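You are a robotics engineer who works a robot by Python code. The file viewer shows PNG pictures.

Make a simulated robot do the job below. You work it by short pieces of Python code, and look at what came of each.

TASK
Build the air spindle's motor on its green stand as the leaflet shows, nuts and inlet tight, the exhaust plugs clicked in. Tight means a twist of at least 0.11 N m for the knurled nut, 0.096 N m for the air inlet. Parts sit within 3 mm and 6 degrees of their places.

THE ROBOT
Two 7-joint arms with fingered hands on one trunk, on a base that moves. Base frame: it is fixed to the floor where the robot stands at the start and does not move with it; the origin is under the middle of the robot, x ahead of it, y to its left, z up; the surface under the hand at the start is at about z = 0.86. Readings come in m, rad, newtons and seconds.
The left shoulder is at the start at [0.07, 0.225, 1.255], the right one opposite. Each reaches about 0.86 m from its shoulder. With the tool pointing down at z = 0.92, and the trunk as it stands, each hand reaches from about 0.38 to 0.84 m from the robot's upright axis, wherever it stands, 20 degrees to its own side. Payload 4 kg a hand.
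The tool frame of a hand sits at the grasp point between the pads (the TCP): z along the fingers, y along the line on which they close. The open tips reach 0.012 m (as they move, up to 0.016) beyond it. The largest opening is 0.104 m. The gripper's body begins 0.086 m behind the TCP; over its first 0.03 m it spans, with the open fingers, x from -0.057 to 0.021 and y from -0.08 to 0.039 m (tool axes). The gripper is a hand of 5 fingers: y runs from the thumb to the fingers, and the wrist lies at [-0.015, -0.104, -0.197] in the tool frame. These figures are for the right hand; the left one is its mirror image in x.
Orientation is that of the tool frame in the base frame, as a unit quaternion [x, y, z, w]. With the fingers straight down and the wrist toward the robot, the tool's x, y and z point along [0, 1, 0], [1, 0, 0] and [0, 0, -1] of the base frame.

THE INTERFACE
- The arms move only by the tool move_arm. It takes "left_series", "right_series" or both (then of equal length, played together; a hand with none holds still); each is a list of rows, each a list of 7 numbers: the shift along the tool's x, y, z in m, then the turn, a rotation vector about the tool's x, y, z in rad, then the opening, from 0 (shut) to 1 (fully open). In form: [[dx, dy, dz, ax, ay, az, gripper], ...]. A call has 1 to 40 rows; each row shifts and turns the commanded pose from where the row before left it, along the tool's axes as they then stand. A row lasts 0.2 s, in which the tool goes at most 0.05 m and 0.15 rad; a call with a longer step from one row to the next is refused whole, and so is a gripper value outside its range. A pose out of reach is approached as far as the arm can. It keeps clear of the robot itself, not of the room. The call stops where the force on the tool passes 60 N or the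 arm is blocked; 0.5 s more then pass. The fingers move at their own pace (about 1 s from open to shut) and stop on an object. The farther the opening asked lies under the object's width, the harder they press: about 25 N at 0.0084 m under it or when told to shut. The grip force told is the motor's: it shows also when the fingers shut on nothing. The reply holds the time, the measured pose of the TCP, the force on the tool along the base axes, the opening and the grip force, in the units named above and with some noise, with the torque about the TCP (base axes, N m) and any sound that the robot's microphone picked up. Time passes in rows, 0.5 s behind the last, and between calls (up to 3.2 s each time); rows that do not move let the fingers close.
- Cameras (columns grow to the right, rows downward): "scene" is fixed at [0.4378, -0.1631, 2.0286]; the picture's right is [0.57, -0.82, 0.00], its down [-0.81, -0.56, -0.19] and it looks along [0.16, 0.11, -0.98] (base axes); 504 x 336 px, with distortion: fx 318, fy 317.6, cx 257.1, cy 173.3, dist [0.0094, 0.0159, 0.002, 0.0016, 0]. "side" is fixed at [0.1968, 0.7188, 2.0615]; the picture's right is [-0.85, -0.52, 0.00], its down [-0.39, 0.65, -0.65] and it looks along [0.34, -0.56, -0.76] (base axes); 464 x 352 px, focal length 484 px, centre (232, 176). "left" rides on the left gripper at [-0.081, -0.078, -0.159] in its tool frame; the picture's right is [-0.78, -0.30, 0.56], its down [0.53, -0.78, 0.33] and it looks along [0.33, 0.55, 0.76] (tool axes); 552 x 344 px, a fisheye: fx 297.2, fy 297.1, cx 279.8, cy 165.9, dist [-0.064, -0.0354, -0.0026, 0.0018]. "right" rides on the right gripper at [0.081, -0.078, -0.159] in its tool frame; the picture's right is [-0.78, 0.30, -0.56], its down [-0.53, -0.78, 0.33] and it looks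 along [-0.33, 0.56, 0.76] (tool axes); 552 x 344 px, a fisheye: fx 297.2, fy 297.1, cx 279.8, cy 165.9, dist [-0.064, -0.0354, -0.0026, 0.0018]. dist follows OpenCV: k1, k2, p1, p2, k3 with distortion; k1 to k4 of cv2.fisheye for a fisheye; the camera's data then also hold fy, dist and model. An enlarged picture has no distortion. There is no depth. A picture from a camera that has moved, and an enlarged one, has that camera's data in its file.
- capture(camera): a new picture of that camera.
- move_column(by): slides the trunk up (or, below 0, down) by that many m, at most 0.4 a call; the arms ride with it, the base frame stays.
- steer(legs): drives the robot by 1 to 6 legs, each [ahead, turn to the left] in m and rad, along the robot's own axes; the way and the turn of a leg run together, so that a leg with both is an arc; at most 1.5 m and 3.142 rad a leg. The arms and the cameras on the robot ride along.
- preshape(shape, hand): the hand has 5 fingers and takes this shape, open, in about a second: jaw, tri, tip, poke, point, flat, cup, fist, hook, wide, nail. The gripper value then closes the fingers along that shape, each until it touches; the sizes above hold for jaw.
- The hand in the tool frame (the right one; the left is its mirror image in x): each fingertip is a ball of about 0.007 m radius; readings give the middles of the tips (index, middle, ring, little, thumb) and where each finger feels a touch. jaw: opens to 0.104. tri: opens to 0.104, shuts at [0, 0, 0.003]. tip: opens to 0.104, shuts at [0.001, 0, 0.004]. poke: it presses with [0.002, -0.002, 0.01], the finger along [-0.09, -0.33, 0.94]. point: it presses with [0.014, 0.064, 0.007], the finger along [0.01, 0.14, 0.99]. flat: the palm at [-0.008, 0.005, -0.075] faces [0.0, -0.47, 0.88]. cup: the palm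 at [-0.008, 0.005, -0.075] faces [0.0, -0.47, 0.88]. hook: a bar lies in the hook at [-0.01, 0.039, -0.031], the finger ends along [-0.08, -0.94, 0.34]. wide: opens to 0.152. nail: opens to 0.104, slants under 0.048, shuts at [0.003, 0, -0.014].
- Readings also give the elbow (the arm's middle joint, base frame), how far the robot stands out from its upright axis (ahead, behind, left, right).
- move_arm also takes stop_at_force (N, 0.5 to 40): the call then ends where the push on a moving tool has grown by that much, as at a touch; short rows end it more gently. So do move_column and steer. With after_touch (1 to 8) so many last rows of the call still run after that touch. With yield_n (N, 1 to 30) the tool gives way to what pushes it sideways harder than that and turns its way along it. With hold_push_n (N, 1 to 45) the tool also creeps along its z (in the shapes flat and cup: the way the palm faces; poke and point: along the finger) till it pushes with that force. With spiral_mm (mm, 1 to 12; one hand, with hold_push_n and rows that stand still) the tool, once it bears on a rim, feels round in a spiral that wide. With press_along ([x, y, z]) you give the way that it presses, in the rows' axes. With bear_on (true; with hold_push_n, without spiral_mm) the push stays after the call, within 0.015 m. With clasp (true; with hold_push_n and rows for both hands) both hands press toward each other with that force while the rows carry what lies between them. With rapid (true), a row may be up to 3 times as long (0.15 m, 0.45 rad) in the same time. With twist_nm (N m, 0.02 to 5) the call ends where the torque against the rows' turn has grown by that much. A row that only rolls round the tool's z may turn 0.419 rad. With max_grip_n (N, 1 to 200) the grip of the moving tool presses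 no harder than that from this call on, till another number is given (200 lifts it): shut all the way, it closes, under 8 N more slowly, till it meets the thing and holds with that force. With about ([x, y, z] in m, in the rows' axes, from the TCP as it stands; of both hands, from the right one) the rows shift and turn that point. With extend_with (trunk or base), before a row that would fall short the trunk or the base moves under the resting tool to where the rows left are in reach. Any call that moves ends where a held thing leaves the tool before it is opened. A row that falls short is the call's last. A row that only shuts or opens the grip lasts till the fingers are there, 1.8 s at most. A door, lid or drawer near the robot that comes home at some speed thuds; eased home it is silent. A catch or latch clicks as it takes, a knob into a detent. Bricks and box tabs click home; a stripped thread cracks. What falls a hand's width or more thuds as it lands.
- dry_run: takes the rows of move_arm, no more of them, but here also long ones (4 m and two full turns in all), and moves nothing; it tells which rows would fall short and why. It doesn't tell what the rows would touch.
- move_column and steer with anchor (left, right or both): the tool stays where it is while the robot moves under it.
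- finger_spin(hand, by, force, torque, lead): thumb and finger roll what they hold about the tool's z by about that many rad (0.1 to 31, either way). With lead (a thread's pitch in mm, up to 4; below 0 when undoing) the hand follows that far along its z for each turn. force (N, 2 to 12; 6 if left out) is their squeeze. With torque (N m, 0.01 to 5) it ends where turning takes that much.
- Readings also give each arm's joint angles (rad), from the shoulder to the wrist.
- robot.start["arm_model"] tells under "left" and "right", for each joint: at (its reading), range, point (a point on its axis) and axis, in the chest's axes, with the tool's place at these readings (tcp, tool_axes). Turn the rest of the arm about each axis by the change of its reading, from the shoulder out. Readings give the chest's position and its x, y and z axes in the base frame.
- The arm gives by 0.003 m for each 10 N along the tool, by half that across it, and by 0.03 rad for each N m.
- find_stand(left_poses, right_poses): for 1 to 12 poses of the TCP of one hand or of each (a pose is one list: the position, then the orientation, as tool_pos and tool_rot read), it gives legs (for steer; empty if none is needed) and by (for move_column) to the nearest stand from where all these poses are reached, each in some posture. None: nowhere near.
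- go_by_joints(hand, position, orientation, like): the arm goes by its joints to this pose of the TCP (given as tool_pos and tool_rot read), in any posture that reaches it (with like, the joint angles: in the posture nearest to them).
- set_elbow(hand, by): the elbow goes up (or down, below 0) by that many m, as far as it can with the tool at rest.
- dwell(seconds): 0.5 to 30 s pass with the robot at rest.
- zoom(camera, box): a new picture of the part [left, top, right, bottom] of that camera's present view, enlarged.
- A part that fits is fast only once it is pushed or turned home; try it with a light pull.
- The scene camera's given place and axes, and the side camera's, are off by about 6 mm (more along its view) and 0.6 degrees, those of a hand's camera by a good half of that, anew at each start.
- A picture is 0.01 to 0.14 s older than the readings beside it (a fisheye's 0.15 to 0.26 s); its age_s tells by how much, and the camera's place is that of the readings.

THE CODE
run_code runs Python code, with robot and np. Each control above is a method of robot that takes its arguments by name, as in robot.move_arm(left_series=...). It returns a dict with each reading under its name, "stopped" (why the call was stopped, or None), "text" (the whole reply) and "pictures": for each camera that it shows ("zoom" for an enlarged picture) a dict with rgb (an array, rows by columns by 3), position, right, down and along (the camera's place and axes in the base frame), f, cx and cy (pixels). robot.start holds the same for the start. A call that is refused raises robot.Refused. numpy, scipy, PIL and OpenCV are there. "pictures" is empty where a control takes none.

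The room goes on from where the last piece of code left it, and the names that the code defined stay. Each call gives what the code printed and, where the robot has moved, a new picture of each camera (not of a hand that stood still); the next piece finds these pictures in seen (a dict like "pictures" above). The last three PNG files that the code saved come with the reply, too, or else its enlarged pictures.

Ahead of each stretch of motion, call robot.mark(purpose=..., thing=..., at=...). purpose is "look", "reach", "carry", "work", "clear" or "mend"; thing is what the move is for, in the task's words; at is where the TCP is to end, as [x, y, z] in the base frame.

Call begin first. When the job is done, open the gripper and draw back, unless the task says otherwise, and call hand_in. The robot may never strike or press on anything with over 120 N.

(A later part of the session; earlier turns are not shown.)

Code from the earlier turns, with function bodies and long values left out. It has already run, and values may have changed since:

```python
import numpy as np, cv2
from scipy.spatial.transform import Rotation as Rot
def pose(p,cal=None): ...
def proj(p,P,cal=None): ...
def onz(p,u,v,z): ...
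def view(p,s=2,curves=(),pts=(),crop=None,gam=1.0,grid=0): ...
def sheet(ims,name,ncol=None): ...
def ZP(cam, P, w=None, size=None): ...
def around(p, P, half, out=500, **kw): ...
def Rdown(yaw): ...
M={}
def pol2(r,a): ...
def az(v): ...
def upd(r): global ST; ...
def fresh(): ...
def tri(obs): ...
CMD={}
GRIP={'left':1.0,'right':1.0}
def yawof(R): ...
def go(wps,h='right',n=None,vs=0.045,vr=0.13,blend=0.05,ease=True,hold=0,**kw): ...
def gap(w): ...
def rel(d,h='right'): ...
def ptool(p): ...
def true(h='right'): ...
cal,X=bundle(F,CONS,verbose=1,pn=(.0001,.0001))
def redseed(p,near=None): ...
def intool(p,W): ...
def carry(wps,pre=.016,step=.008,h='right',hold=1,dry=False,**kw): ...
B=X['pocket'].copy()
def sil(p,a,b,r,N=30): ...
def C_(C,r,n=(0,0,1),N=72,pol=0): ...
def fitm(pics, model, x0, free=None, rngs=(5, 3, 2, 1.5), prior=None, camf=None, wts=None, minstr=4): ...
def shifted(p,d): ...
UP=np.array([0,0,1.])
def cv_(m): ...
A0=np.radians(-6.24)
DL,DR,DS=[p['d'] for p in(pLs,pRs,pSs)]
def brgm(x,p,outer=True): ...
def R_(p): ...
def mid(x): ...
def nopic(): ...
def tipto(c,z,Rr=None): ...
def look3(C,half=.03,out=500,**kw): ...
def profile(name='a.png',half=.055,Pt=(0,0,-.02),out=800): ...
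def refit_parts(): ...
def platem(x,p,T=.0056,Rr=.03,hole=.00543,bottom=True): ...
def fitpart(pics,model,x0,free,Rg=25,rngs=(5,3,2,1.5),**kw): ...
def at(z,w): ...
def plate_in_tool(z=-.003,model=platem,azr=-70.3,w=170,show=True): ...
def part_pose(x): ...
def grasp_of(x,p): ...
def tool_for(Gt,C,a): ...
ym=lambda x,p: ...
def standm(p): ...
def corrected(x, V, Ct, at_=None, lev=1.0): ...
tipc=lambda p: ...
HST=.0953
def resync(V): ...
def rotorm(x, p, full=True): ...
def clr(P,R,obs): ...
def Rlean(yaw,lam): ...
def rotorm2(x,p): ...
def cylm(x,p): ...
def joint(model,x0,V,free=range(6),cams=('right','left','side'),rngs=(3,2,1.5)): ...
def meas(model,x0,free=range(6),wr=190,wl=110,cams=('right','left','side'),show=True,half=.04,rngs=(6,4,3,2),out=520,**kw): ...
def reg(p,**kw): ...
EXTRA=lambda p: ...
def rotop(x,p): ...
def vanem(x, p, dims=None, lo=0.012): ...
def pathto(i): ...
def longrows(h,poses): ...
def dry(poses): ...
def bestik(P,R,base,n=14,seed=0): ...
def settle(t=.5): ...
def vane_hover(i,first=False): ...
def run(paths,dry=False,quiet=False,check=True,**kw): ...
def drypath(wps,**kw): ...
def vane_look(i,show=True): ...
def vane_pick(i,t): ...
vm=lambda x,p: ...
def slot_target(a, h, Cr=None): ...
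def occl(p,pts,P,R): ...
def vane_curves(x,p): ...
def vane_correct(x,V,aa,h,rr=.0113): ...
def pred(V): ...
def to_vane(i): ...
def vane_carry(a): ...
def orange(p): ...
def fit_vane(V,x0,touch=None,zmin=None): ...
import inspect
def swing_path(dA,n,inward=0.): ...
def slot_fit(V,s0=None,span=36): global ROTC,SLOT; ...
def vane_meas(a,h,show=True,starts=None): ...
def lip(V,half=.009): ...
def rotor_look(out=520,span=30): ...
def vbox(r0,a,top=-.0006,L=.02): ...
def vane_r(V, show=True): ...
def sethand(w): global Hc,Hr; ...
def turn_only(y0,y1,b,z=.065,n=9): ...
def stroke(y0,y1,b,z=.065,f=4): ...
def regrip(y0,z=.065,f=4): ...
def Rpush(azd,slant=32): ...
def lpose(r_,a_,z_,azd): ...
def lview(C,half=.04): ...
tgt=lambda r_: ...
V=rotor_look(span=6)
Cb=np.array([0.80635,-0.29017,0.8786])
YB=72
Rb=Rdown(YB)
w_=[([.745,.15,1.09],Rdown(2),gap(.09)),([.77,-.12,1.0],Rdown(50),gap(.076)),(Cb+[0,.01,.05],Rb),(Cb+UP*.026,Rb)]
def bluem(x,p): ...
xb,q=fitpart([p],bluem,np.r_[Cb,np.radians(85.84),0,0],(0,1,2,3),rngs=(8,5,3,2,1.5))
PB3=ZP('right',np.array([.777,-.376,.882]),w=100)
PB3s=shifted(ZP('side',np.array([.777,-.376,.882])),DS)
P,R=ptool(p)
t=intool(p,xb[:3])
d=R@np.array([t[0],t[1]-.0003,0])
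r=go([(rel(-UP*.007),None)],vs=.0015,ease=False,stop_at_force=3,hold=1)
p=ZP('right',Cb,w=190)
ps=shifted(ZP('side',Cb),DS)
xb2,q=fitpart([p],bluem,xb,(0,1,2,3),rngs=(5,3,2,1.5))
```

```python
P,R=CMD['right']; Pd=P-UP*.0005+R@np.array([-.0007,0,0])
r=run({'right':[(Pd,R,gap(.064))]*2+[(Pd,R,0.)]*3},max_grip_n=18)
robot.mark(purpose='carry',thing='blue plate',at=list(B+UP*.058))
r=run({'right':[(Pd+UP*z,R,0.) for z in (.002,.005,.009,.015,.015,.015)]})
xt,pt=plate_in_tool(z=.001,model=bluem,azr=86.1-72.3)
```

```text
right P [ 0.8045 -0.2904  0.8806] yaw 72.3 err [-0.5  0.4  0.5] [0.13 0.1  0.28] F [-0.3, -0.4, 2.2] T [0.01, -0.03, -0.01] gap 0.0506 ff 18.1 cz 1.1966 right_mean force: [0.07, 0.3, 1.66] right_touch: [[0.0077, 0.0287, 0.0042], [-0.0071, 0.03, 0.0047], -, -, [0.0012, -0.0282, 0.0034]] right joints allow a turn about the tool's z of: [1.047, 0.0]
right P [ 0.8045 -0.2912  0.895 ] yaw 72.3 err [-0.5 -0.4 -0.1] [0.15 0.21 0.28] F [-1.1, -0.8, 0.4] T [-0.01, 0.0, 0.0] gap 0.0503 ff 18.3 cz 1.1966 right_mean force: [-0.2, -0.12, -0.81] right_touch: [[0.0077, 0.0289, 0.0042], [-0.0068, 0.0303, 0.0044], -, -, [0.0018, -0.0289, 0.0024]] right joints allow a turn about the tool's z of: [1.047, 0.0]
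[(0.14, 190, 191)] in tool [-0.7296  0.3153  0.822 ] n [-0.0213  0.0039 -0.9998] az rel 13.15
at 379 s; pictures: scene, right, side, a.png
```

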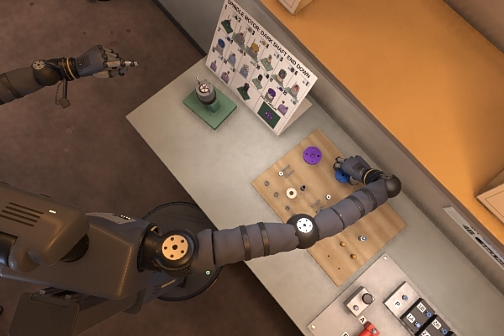

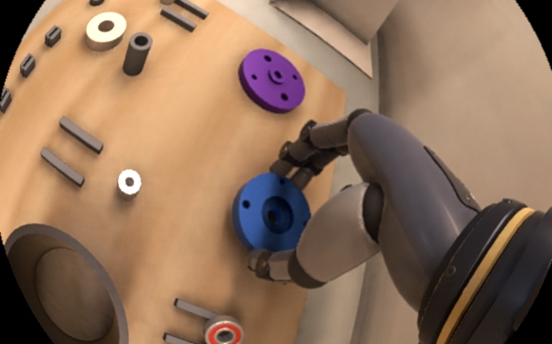

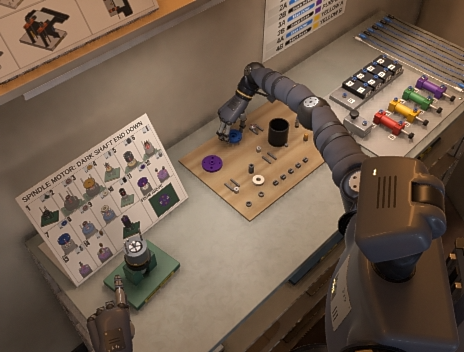

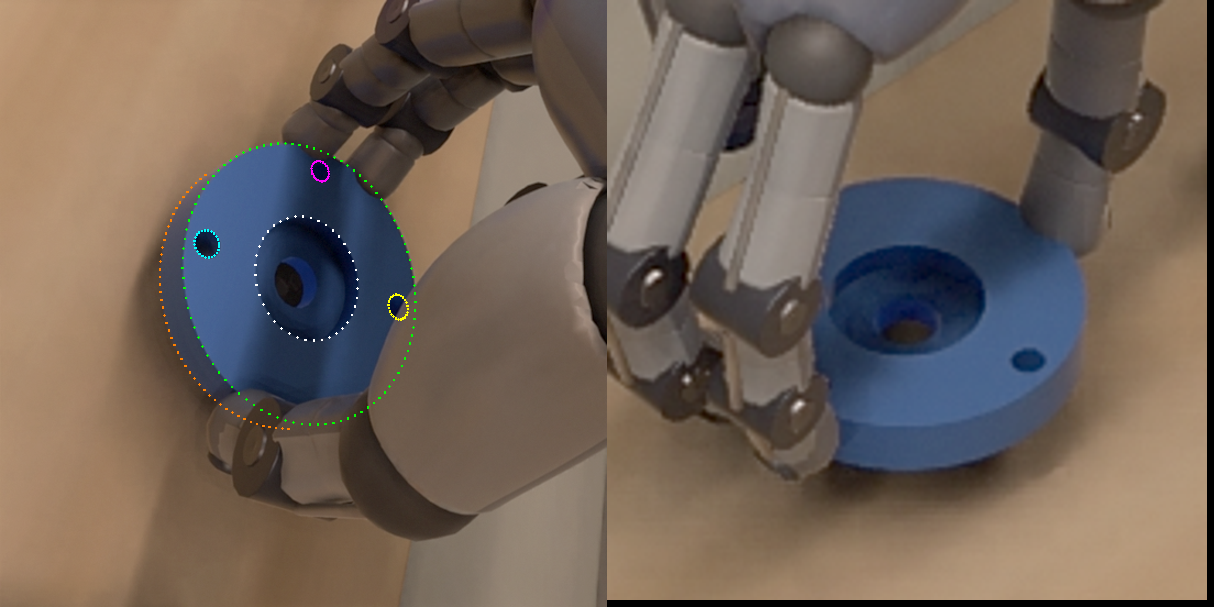

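```python
Gb=grasp_of(xt,pt); P,R=ptool(pt); CMD['right']=(P,R)
Pt,Rt=tool_for(Gb,B+UP*(HST+.0098+.006),A0); print(yawof(Rt))
w_=[(rel([-.005,.02,.06]),None),([.76,-.08,1.04],Rdown(40)),([.745,.18,1.10],Rdown(-10)),(Pt+UP*.014,Rt),(Pt,Rt)]
r=carry(w_,pre=0,blend=.03,hold=3)
P,R=true('right'); C=P+R@Gb[0]; Rp=R@Gb[1]
x,V=meas(bluem,np.r_[C,az(Rp[:,0]),0,0])
```

```text
-19.383919278561468
right P [0.748  0.2825 1.0778] yaw -19.1 err [-0.9 -1.5  1. ] [ 0.02 -0.07  0.26] F [-0.2, 0.0, 0.2] T [0.03, 0.02, 0.0] gap 0.0503 ff 17.9 cz 1.1981 right_mean force: [-0.11, 0.23, -0.66] right_touch: [[0.0064, 0.0291, 0.0041], [-0.0065, 0.0296, 0.0034], -, -, [0.0009, -0.0294, 0.0023]] right joints allow a turn about the tool's z of: [1.396, -3.142]
[0.15, 0.18, 0.18, 0.3, 0.41] [ 0.  -0.1 -0.1 -0.6  0.5  0.5] C-B [  0.2   -1.52 110.3 ] daz -0.04 tilt [ 0.22 -0.14]
at 384 s; pictures: scene, right, side, a.png
```

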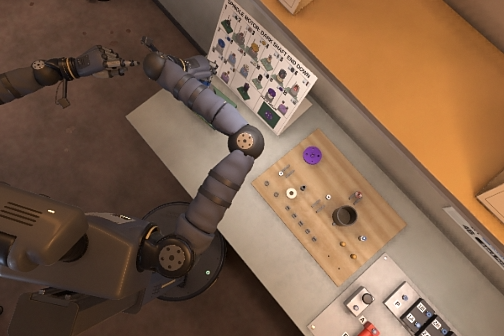

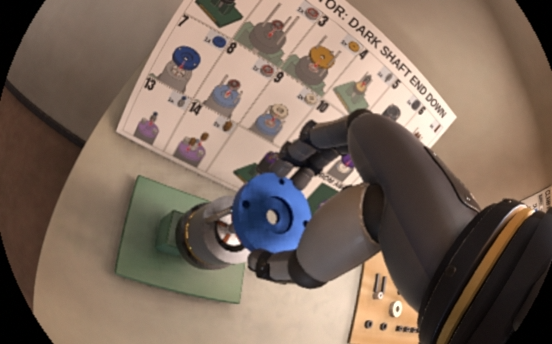

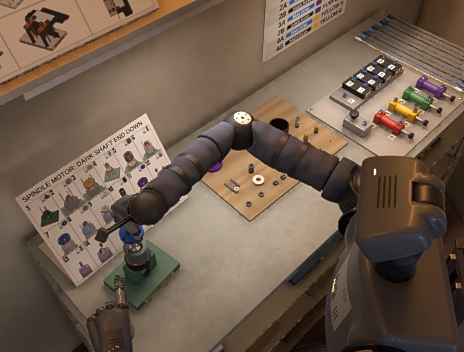

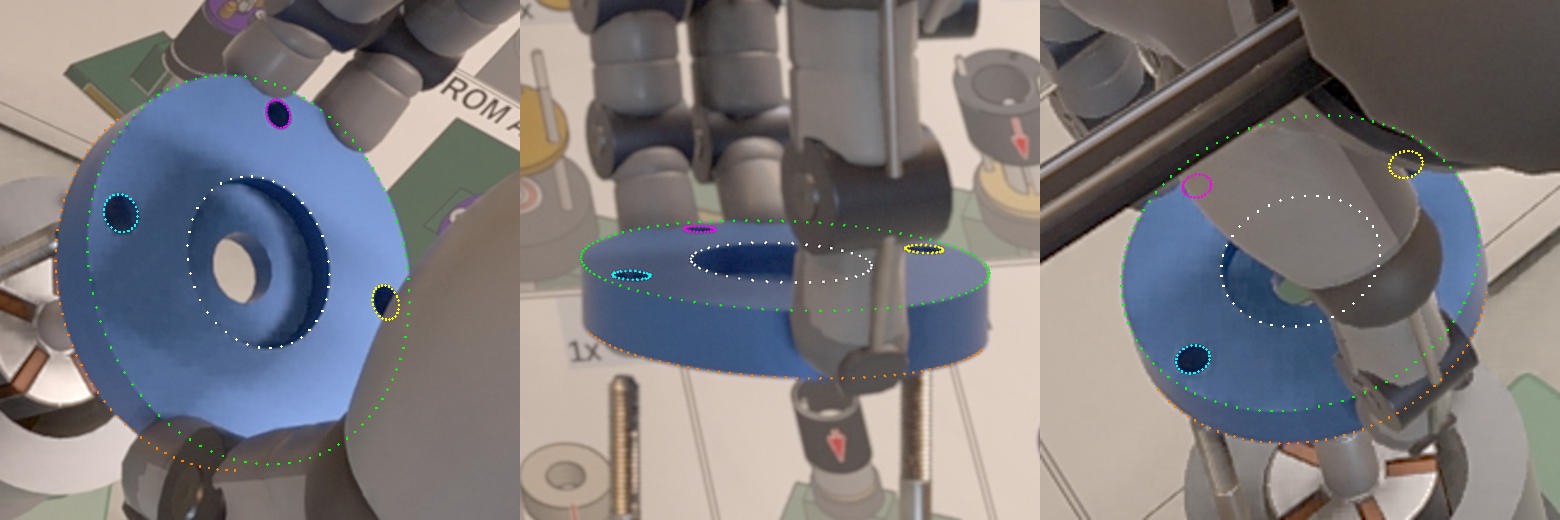

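```python
resync(V); Pc,Rc=corrected(x,V,B+UP*.1068,A0,lev=.7)
r=go([(Pc,Rc)],n=3,hold=3); x,V=meas(bluem,np.r_[B+UP*.1068,A0,0,0])
```

```text
right P [0.7474 0.2856 1.075 ] yaw -19.1 err [-1.4  1.4  1.8] [ 0.04  0.09 -0.  ] F [-0.1, 0.3, -0.4] T [-0.01, 0.03, -0.02] gap 0.0506 ff 17.4 cz 1.1981 right_mean force: [0.04, -0.23, -0.81] right_touch: [[0.0067, 0.0288, 0.0041], [-0.0066, 0.0296, 0.0039], -, -, [0.0016, -0.0288, 0.0028]] right joints allow a turn about the tool's z of: [1.396, -3.142]
[0.17, 0.26, 0.46, 0.34, 0.36] [ 0.1 -0.1 -0.4 -0.  -0.   0. ] C-B [ -0.2    0.83 107.15] daz -0.76 tilt [ 0.11 -0.13]
at 385 s; pictures: scene, right, side, a.png
```

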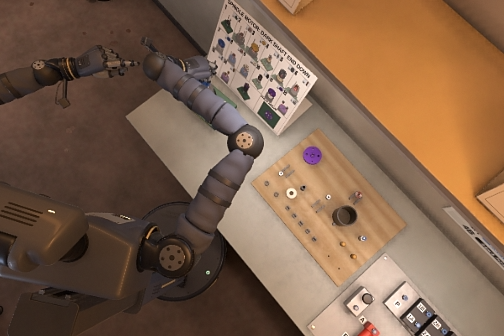

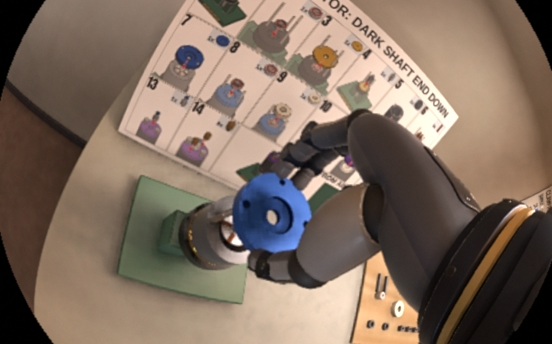

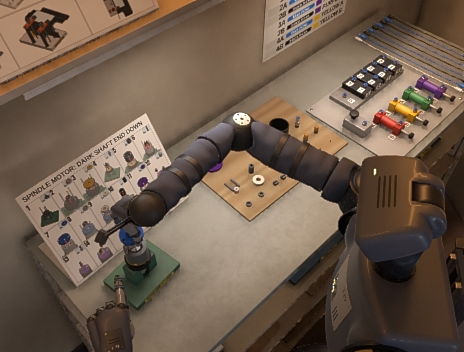

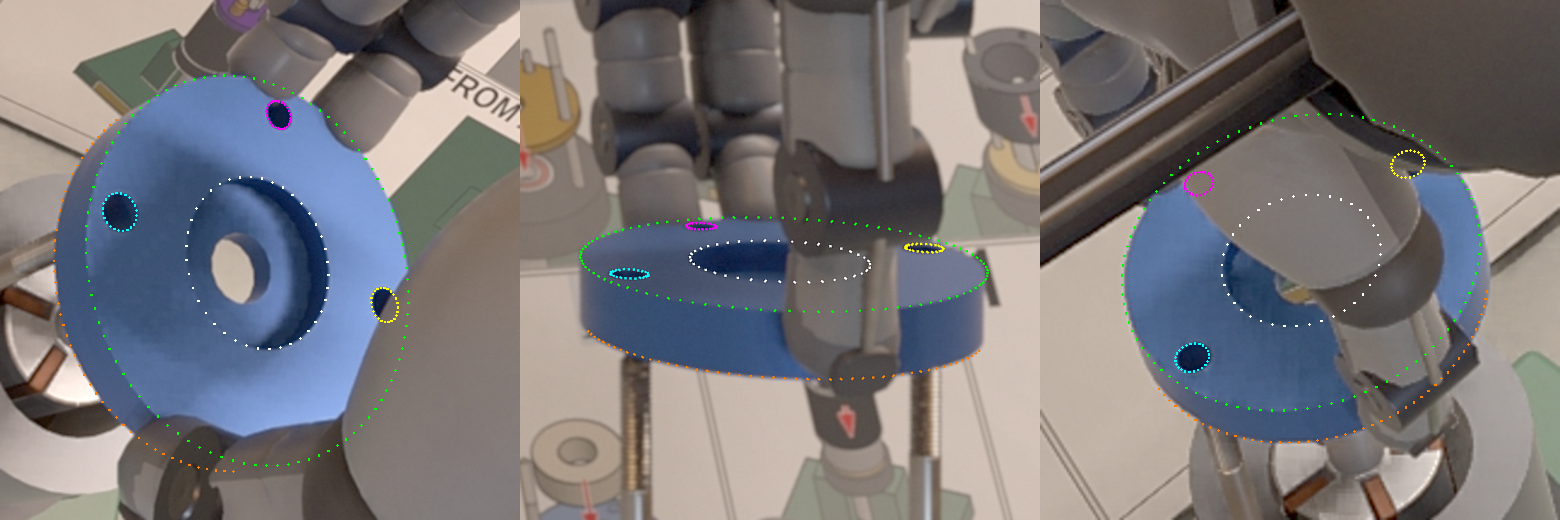

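```python
resync(V); x2=x.copy(); x2[3]=A0-np.radians(.45); x2[4:6]=0
Pc,Rc=corrected(x2,V,B+np.array([-.00003,.0002,.1064]),A0)
pth=[(Pc,Rc,0.)]*2+[(Pc-UP*z,Rc,0.) for z in (.001,.002,.003,.004,.006,.009,.013,.017,.017,.017)]
r=run({'right':pth},stop_at_force=3.5)
P,R=true('right'); C=P+R@Gb[0]; x,V=meas(bluem,np.r_[B[:2],C[2]-.002,A0,0,0])
```

```text
right P [0.7476 0.2846 1.058 ] yaw -19.1 err [-1.3 -0.   2.2] [-0.07  0.02 -0.48] F [0.6, 0.4, -1.6] T [0.04, -0.02, 0.02] gap 0.0503 ff 17.7 cz 1.1981 right_mean force: [0.06, -0.25, -0.96] right_touch: [[0.0066, 0.029, 0.0043], [-0.0073, 0.0299, 0.0045], -, -, [0.0006, -0.029, 0.0028]] right joints allow a turn about the tool's z of: [1.396, -3.142]
[0.14, 0.19, 0.24, 0.36, 0.35] [ 0.1 -0.1 -0.4 -0.5  0.4  0.4] C-B [-0.27 -0.31 89.46] daz -0.48 tilt [ 0.03 -0.05]
at 388 s; pictures: scene, right, side, a.png
```

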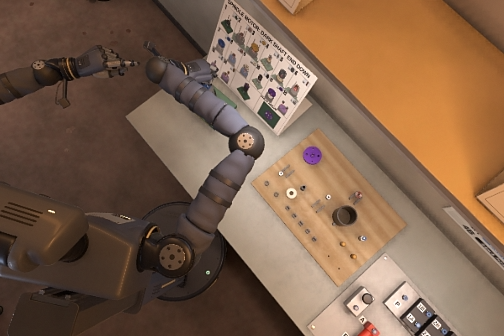

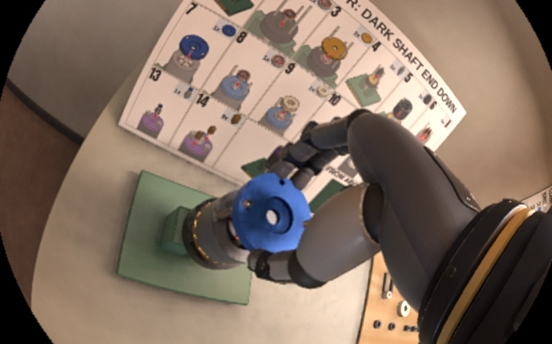

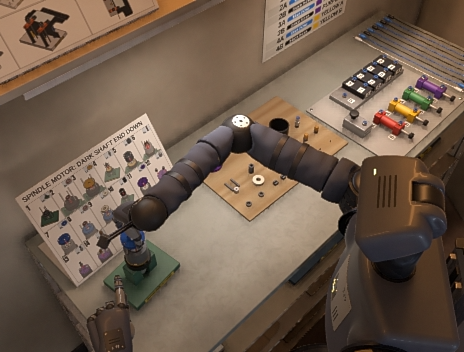

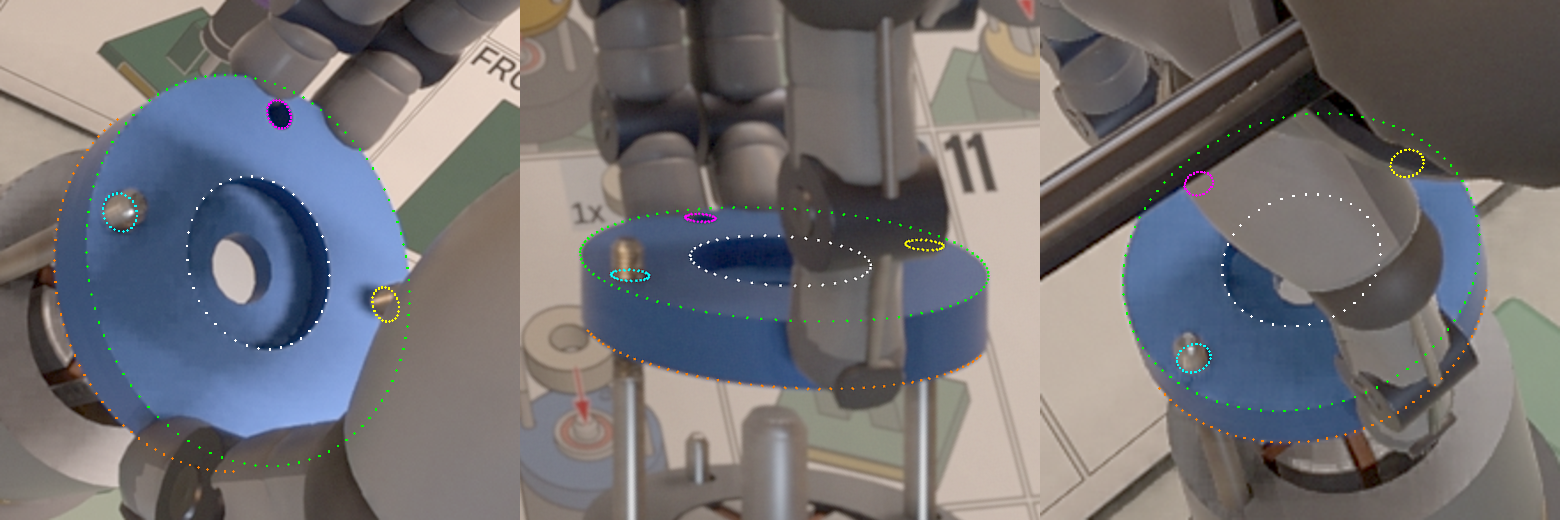

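```python
resync(V); Pc,Rc=CMD['right']; Pc=Pc+np.array([.0003,.0003,0])
pth=[(Pc-UP*z,Rc,0.) for z in (.001,.0025,.005,.009,.013,.015,.017,.019,.022,.025,.027,.029,.031,.0325,.034,.034,.034)]
r=run({'right':pth},stop_at_force=4)
P,R=true('right'); C=P+R@Gb[0]; x,V=meas(bluem,np.r_[B[:2],C[2]-.002,A0,0,0])
```

```text
right P [0.7496 0.2854 1.0284] yaw -19.1 err [0. 0. 0.] [-0.04  0.01 -0.22] F [0.7, -1.4, 1.0] T [-0.02, 0.03, 0.06] gap 0.0503 ff 18.3 cz 1.1973 right_touch: [[0.0069, 0.029, 0.0038], [-0.0067, 0.0307, 0.0049], -, -, [0.0002, -0.029, 0.0035]] right joints allow a turn about the tool's z of: [1.571, -3.142] stopped in row 16 (right hand): the force on the tool changed by as much as was asked; the commanded pose now lies on the row's line, as far along as the tool got
[0.21, 0.33, 0.32, 0.45, 0.33] [ 0.3 -0.4 -1.3 -0.3  0.2  0.3] C-B [ 0.54  0.21 59.04] daz -0.18 tilt [0.52 1.1 ]
at 391 s; pictures: scene, right, side, a.png
```

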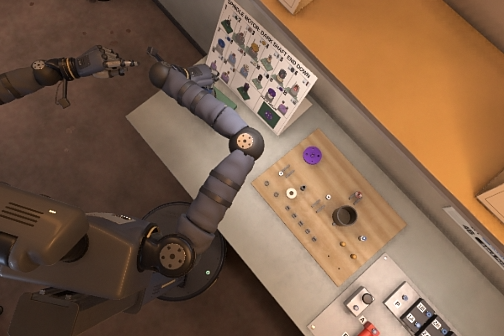

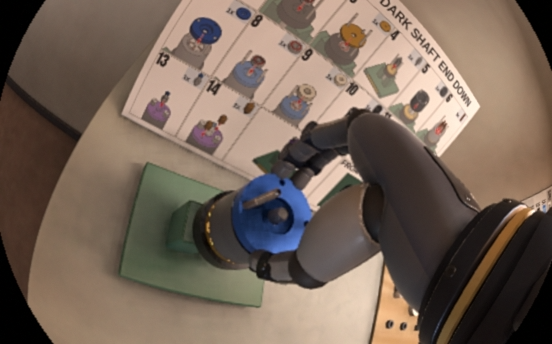

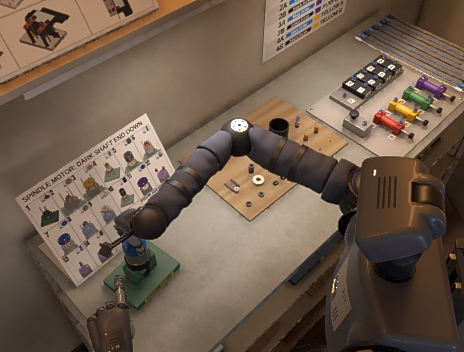

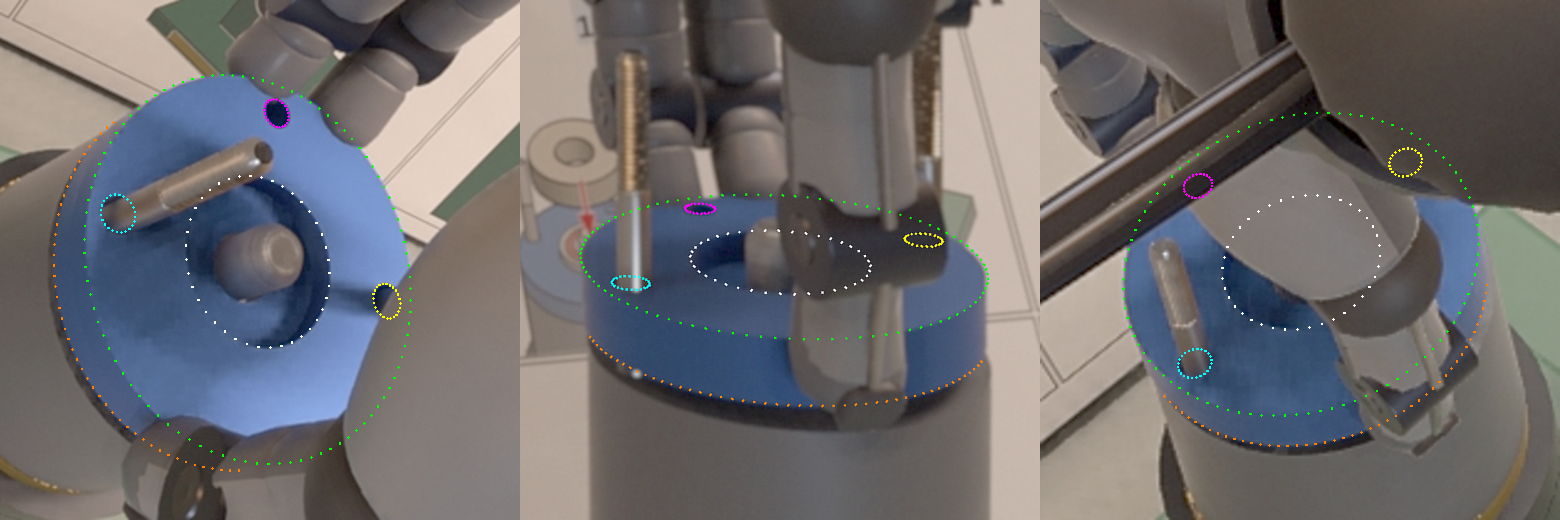

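```python
resync(V); P,R=CMD['right']; g=gap(.074)
robot.mark(purpose='clear',thing='blue plate',at=list(B+UP*.12))
r=run({'right':[(P,R,g)]*3+[(P+UP*z,R,g) for z in (.008,.025,.045,.06,.06,.06)]},stop_at_force=6)
x,V=meas(bluem,np.r_[B+UP*.0556,A0,0,0])
```

```text
right P [0.7488 0.284  1.0307] yaw -19.2 err [0. 0. 0.] [-0.3  -0.14 -0.09] F [-0.3, -0.7, 2.5] T [-0.06, 0.0, -0.02] gap 0.0756 ff 0.0 cz 1.1959 right_touch: [-, -, [-0.0267, 0.0077, -0.0284], -, -] right joints allow a turn about the tool's z of: [1.571, -3.142] stopped in row 4 (right hand): the force on the tool changed by as much as was asked; the commanded pose now lies on the row's line, as far along as the tool got
[0.16, 0.21, 0.23, 0.32, 0.28] [ 0.  -0.1 -0.2  4.5 -2.9 -3.6] C-B [ 0.24  0.26 55.49] daz -0.33 tilt [0.21 0.01]
at 393 s; pictures: scene, right, side, a.png
```

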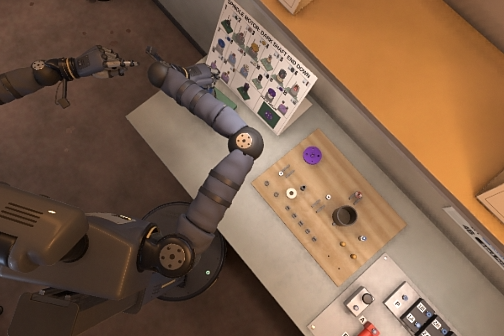

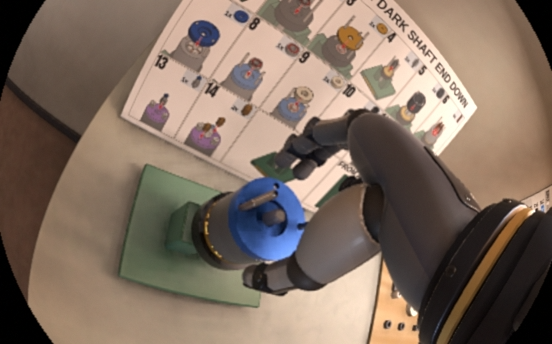

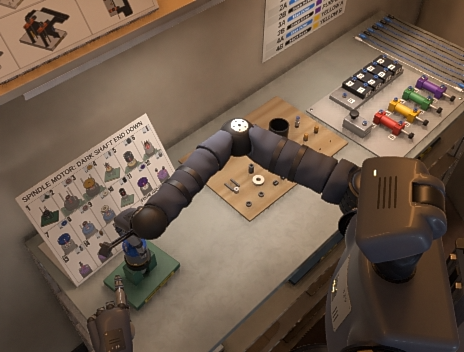

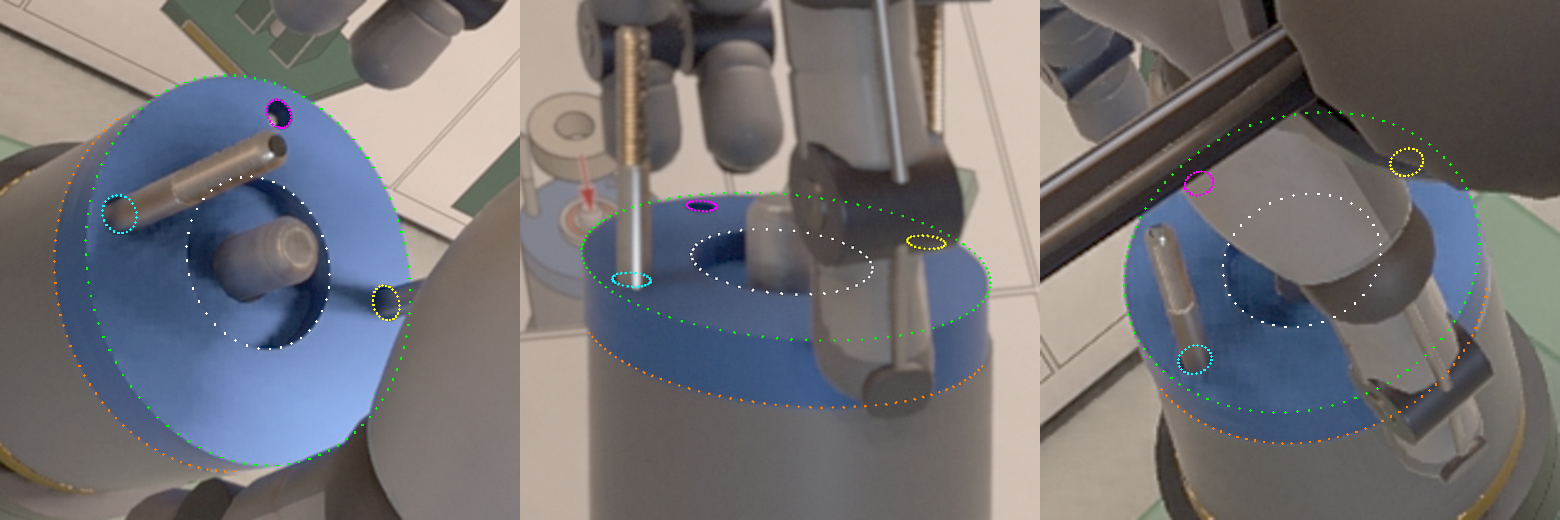

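```python
resync(V); P,R=CMD['right']
r=run({'right':[(P+UP*z,R,g) for z in (.006,.022,.042,.058,.058,.058)]})
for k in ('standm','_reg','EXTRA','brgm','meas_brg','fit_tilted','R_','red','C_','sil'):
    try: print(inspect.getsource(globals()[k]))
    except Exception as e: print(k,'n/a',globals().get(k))
```

```text
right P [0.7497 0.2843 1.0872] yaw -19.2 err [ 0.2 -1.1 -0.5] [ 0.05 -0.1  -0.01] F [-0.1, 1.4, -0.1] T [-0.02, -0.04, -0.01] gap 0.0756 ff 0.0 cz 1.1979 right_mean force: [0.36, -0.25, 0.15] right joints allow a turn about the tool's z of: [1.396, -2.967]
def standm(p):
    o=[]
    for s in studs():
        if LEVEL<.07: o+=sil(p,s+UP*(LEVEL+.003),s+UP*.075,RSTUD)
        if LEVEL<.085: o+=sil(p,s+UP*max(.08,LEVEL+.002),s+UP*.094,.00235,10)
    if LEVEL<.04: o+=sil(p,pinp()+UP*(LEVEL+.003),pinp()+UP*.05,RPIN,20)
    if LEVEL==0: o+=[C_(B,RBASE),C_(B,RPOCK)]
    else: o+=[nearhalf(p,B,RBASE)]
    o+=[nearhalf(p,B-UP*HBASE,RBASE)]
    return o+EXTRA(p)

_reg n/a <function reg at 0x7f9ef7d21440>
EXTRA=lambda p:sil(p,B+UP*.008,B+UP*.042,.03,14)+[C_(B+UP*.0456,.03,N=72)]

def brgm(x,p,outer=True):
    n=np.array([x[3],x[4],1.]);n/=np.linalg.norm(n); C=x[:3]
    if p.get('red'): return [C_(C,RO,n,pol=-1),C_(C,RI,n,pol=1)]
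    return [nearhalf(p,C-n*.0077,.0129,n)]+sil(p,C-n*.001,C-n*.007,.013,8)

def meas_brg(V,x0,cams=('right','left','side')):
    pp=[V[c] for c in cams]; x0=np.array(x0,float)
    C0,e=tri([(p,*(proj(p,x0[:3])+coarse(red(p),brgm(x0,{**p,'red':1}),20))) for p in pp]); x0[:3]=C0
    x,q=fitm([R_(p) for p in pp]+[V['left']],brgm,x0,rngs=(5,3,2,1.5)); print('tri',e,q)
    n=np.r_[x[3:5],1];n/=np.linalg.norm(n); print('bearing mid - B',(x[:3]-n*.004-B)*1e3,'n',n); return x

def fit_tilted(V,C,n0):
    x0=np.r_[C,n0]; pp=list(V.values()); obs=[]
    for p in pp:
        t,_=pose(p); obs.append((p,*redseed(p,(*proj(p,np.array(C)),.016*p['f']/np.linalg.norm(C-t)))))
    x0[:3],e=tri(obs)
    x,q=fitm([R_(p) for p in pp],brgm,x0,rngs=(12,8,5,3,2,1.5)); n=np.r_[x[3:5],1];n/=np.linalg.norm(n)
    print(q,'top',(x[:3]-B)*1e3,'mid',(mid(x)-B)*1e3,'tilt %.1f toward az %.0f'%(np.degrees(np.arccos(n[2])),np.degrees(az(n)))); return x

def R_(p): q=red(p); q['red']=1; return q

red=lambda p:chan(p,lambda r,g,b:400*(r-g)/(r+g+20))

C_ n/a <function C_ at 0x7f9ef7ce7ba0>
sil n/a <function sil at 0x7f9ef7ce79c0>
at 395 s; pictures: scene, right, side
```

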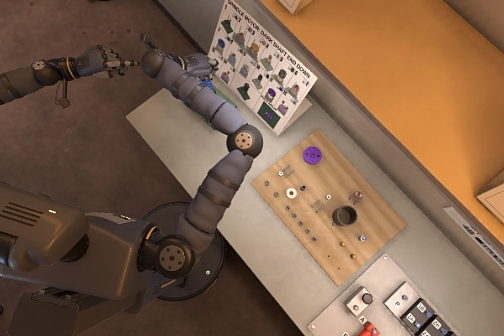

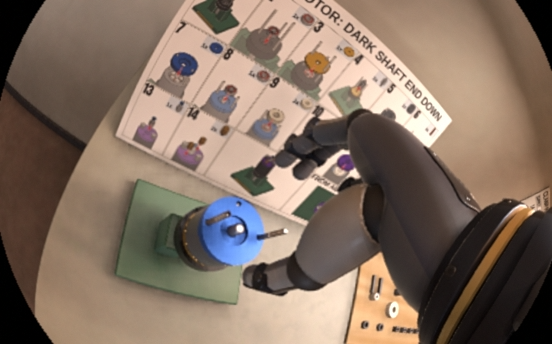

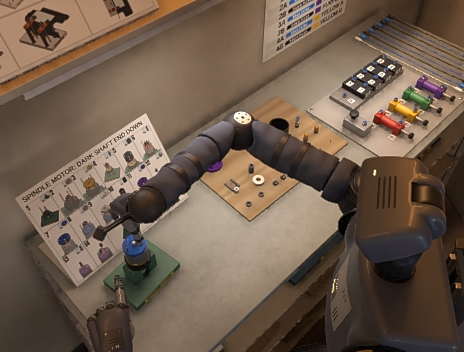

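```python
LEVEL=.056; EXTRA=lambda p:sil(p,B+UP*.008,B+UP*.042,.03,14)+[C_(B+UP*.0555,.03,N=72)]
x,V=meas(bluem,np.r_[B+UP*.0556,A0,0,0],half=.034,wr=130); XBLUE=x.copy()
shaftm=lambda x,p:[C_(x[:3],.003,N=16)]+sil(p,x[:3]-UP*.012,x[:3]-UP*.004,.005,8)
xs,q=fitm(list(V.values()),shaftm,B+UP*.0648,rngs=(4,3,2)); print(q,(xs-B)*1e3)
Cq=np.array([.777,-.376,.882]); fresh(); pc=ZP('scene',Cq,w=56); psd=shifted(ZP('side',Cq,w=78),DS)
sheet([around(PB3,Cq,.03,520,gam=.7),around(PB3s,Cq,.03,520,gam=.7),around(pc,Cq,.03,520,gam=.7)],'b.png')
```

```text
[0.14, 0.25, 0.15, 0.31, 0.3] [ 0.1 -0.2 -0.6 -0.5  0.3  0.4] C-B [ 0.17  0.34 55.72] daz -0.21 tilt [0.09 0.04]
[(0.16, 29, 31), (0.16, 20, 24), (0.54, 20, 28)] [ 0.7619 -0.27   64.441 ]
at 395 s; pictures: a.png, b.png
```

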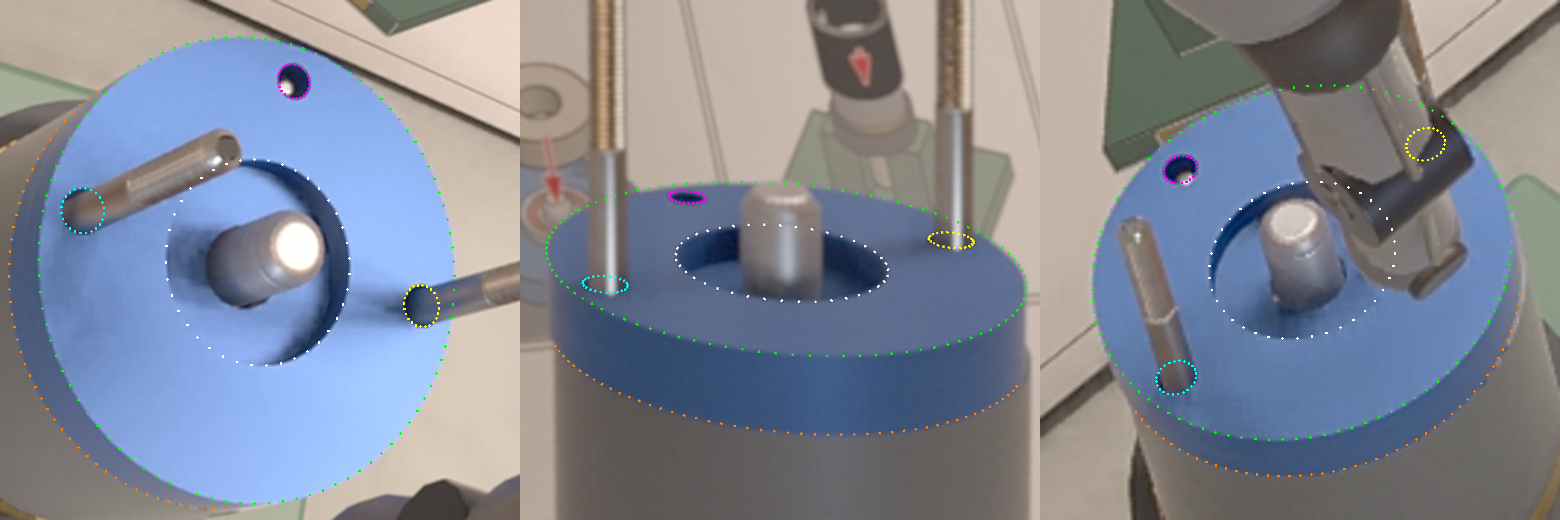

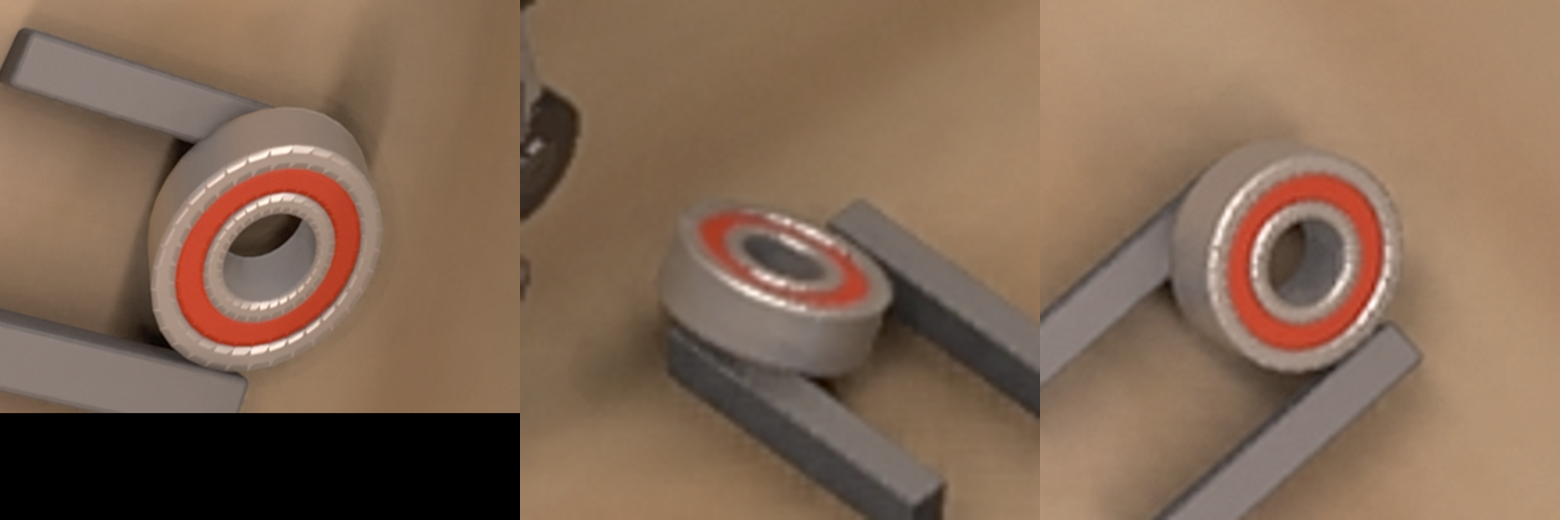

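```python
n0=pol2(np.tan(np.radians(25)),np.radians(-105))
def fitb(pics,C,n0):
    x0=np.r_[C,n0[:2]]; out=[]
    obs_=[(p,*redseed(p,(*proj(p,np.array(C)),.016*p['f']/np.linalg.norm(C-pose(p)[0])))) for p in pics]
    if len(pics)>1: x0[:3],e=tri(obs_); print(e)
    else: x0[:3]=onz(*obs_[0],C[2])
    x,q=fitm([R_(p) for p in pics],brgm,x0,rngs=(12,8,5,3,2,1.5)); n=np.r_[x[3:5],1];n/=np.linalg.norm(n)
    print(q,'top',x[:3],'mid',x[:3]-n*.004,'tilt %.1f toward az %.0f'%(np.degrees(np.arccos(n[2])),np.degrees(az(n)))); return x,n
xq,nq=fitb([PB3],Cq,n0); xq,nq=fitb([PB3,PB3s],Cq,n0); xq3,_=fitb([PB3,PB3s,pc],Cq,n0)
# rails from the scene view (top at ~6 mm)
ims=[around(PB3,Cq,.03,520,gam=.7,curves=cv_(brgm(xq,{**PB3,'red':1})+brgm(xq,PB3))),around(PB3s,Cq,.03,520,gam=.7,curves=cv_(brgm(xq,{**PB3s,'red':1})+brgm(xq,PB3s)))]
u=pol2(1,np.radians(-14.7)); v=pol2(1,np.radians(75.3)); Mq=xq[:3]-nq*.004
grid=[np.array([np.r_[Mq[:2],.8748]+u*a_+v*b_ for a_ in np.arange(-.04,.021,.005)]) for b_ in (-.02,-.01,0,.01,.02)]
ims.append(around(pc,Cq,.04,520,gam=.7,curves=grid)); sheet(ims,'a.png')
```

```text
[(0.2, 107, 131)] top [ 0.7781 -0.3758  0.8821] mid [ 0.7785 -0.374   0.8786] tilt 27.3 toward az -104
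[0.4425 0.4425]
[(0.24, 108, 132), (0.51, 66, 99)] top [ 0.7779 -0.3757  0.8825] mid [ 0.7784 -0.3739  0.8789] tilt 27.4 toward az -104
[0.5137 0.3897 0.185 ]
[(0.31, 109, 137), (0.51, 68, 99), (0.65, 37, 63)] top [ 0.7779 -0.3757  0.8825] mid [ 0.7784 -0.374   0.879 ] tilt 27.4 toward az -105
at 395 s; pictures: a.png
```

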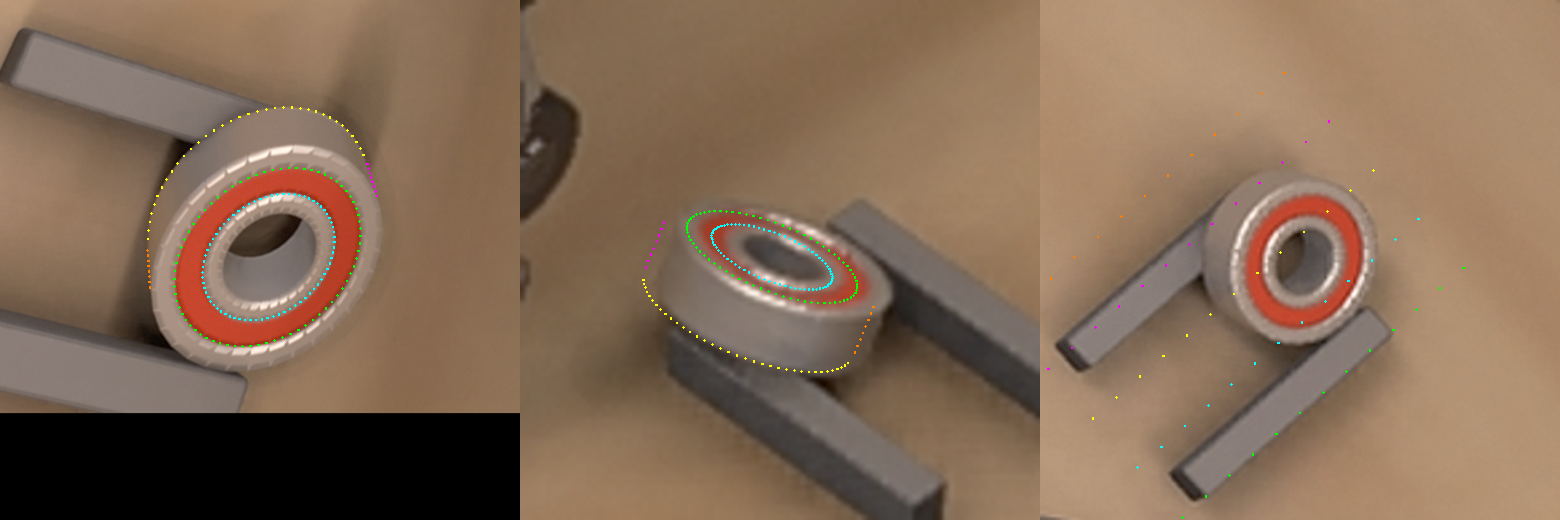

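```python
Mq=np.array([.7784,-.374,.879]); nq=np.r_[pol2(np.sin(np.radians(27.4)),np.radians(-104.7))[:2],np.cos(np.radians(27.4))]
ax=np.cross([0,0,1],nq); ax/=np.linalg.norm(ax); Rq_=Rot.from_rotvec(ax*np.radians(16)).as_matrix()@Rdown(-14.7)
Pq_=Mq+nq*.0005-Rq_@np.array([.0007,0,.0035])
robot.mark(purpose='reach',thing='bearing',at=list(Pq_))
P,R=ptool(V['right']); CMD['right']=(P,R)
upd(robot.preshape(shape='tip',hand='right')); GRIP['right']=1.0
w_=[([.745,.15,1.09],Rdown(-18),gap(.07)),([.77,-.2,1.0],Rq_,gap(.037)),(Pq_-Rq_[:,2]*.06+[0,.012,0],Rq_),(Pq_-Rq_[:,2]*.026,Rq_)]
r=go(w_,blend=.03,hold=2)
fresh(); p=ZP('right',Mq,w=100); ps=shifted(ZP('side',Mq),DS)
xq,nq2=fitb([p],Mq+nq*.004,nq/nq[2]); P,R=ptool(p); print('mid in tool',intool(p,xq[:3]-nq2*.004)*1e3,intool(p,Mq)*1e3,r['right_fingertips'])
sheet([view(p,1.05,curves=cv_(brgm(xq,{**p,'red':1})+brgm(xq,p)),gam=.7),around(ps,Mq+UP*.01,.04,580,gam=.6)],'a.png')
```

```text
right P [ 0.7752 -0.382   0.9078] yaw -14.8 err [-0.9  0.7  0.2] [ 0.08  0.11 -0.13] F [-0.9, -0.9, -0.5] T [0.01, -0.03, -0.01] gap 0.0349 ff 0.1 cz 1.1949 right_mean force: [0.03, 0.1, 0.11] right joints allow a turn about the tool's z of: [2.094, -0.524]
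[(0.19, 98, 118)] top [ 0.7774 -0.3755  0.8814] mid [ 0.7778 -0.3737  0.8778] tilt 27.6 toward az -104
mid in tool [ 0.2243 -0.6155 30.6353] [ 0.3857  0.0417 29.467 ] [[0.0008, 0.025, 0.0036], [-0.0078, -0.0044, -0.0477], [-0.0248, -0.007, -0.0558], [-0.0358, -0.0084, -0.0614], [0.0005, -0.0259, 0.0031]]
at 401 s; pictures: scene, right, side, a.png
```

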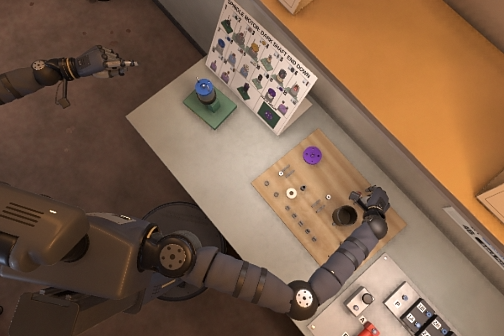

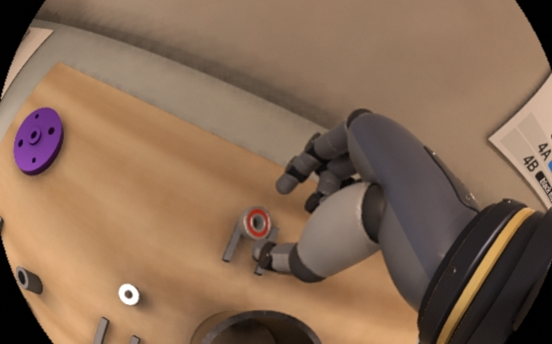

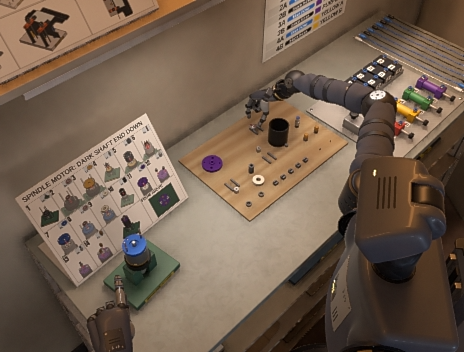

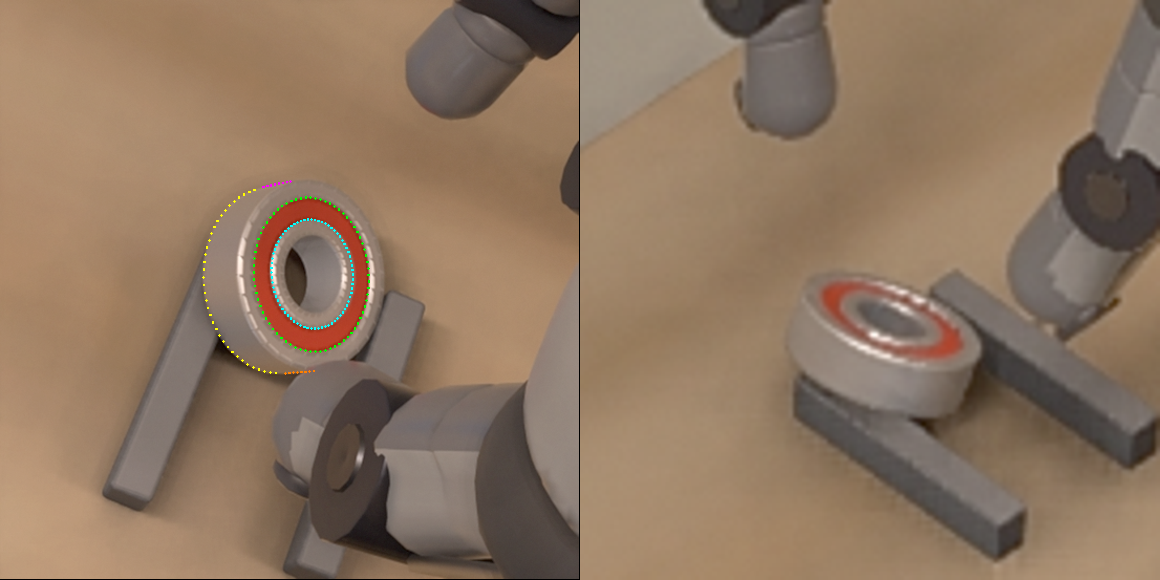

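```python
P,R=CMD['right']; d=R@np.array([-.0003,-.0002,.0262])
r=go([(P+d*.7,R),(P+d,R)],vs=.005,blend=.001,stop_at_force=3,hold=2)
fresh(); p=ZP('right',Mq,w=100); ps=shifted(ZP('side',Mq),DS)
xq,nq2=fitb([p],Mq+nq*.004,nq/nq[2]); print('mid in tool',intool(p,xq[:3]-nq2*.004)*1e3,intool(p,Mq)*1e3,r['right_fingertips'])
sheet([view(p,1.05,curves=cv_(brgm(xq,{**p,'red':1})+brgm(xq,p)),gam=.7),around(ps,Mq+UP*.003,.035,580,gam=.6)],'a.png')
```

```text
right P [ 0.7776 -0.3746  0.8826] yaw -14.7 err [-0.1  1.4  0.3] [0.16 0.15 0.04] F [-0.6, -0.7, 0.9] T [-0.03, 0.05, 0.0] gap 0.0353 ff 0.1 cz 1.1949 right_mean force: [-0.1, -0.9, 0.79] right_touch: [-, -, -, -, [0.0054, -0.0253, 0.0073]] right joints allow a turn about the tool's z of: [0.0, -0.349]
[(0.24, 33, 38)] top [ 0.7761 -0.3735  0.8916] mid [ 0.7758 -0.3717  0.888 ] tilt 26.7 toward az -79
mid in tool [ 4.1749 -3.5805 -4.9595] [ 0.1912 -0.4203  3.2694] [[0.0008, 0.025, 0.0036], [-0.0078, -0.0044, -0.0477], [-0.0248, -0.007, -0.0558], [-0.0358, -0.0084, -0.0614], [-0.0008, -0.0255, 0.003]]
at 403 s; pictures: scene, right, side, a.png
```

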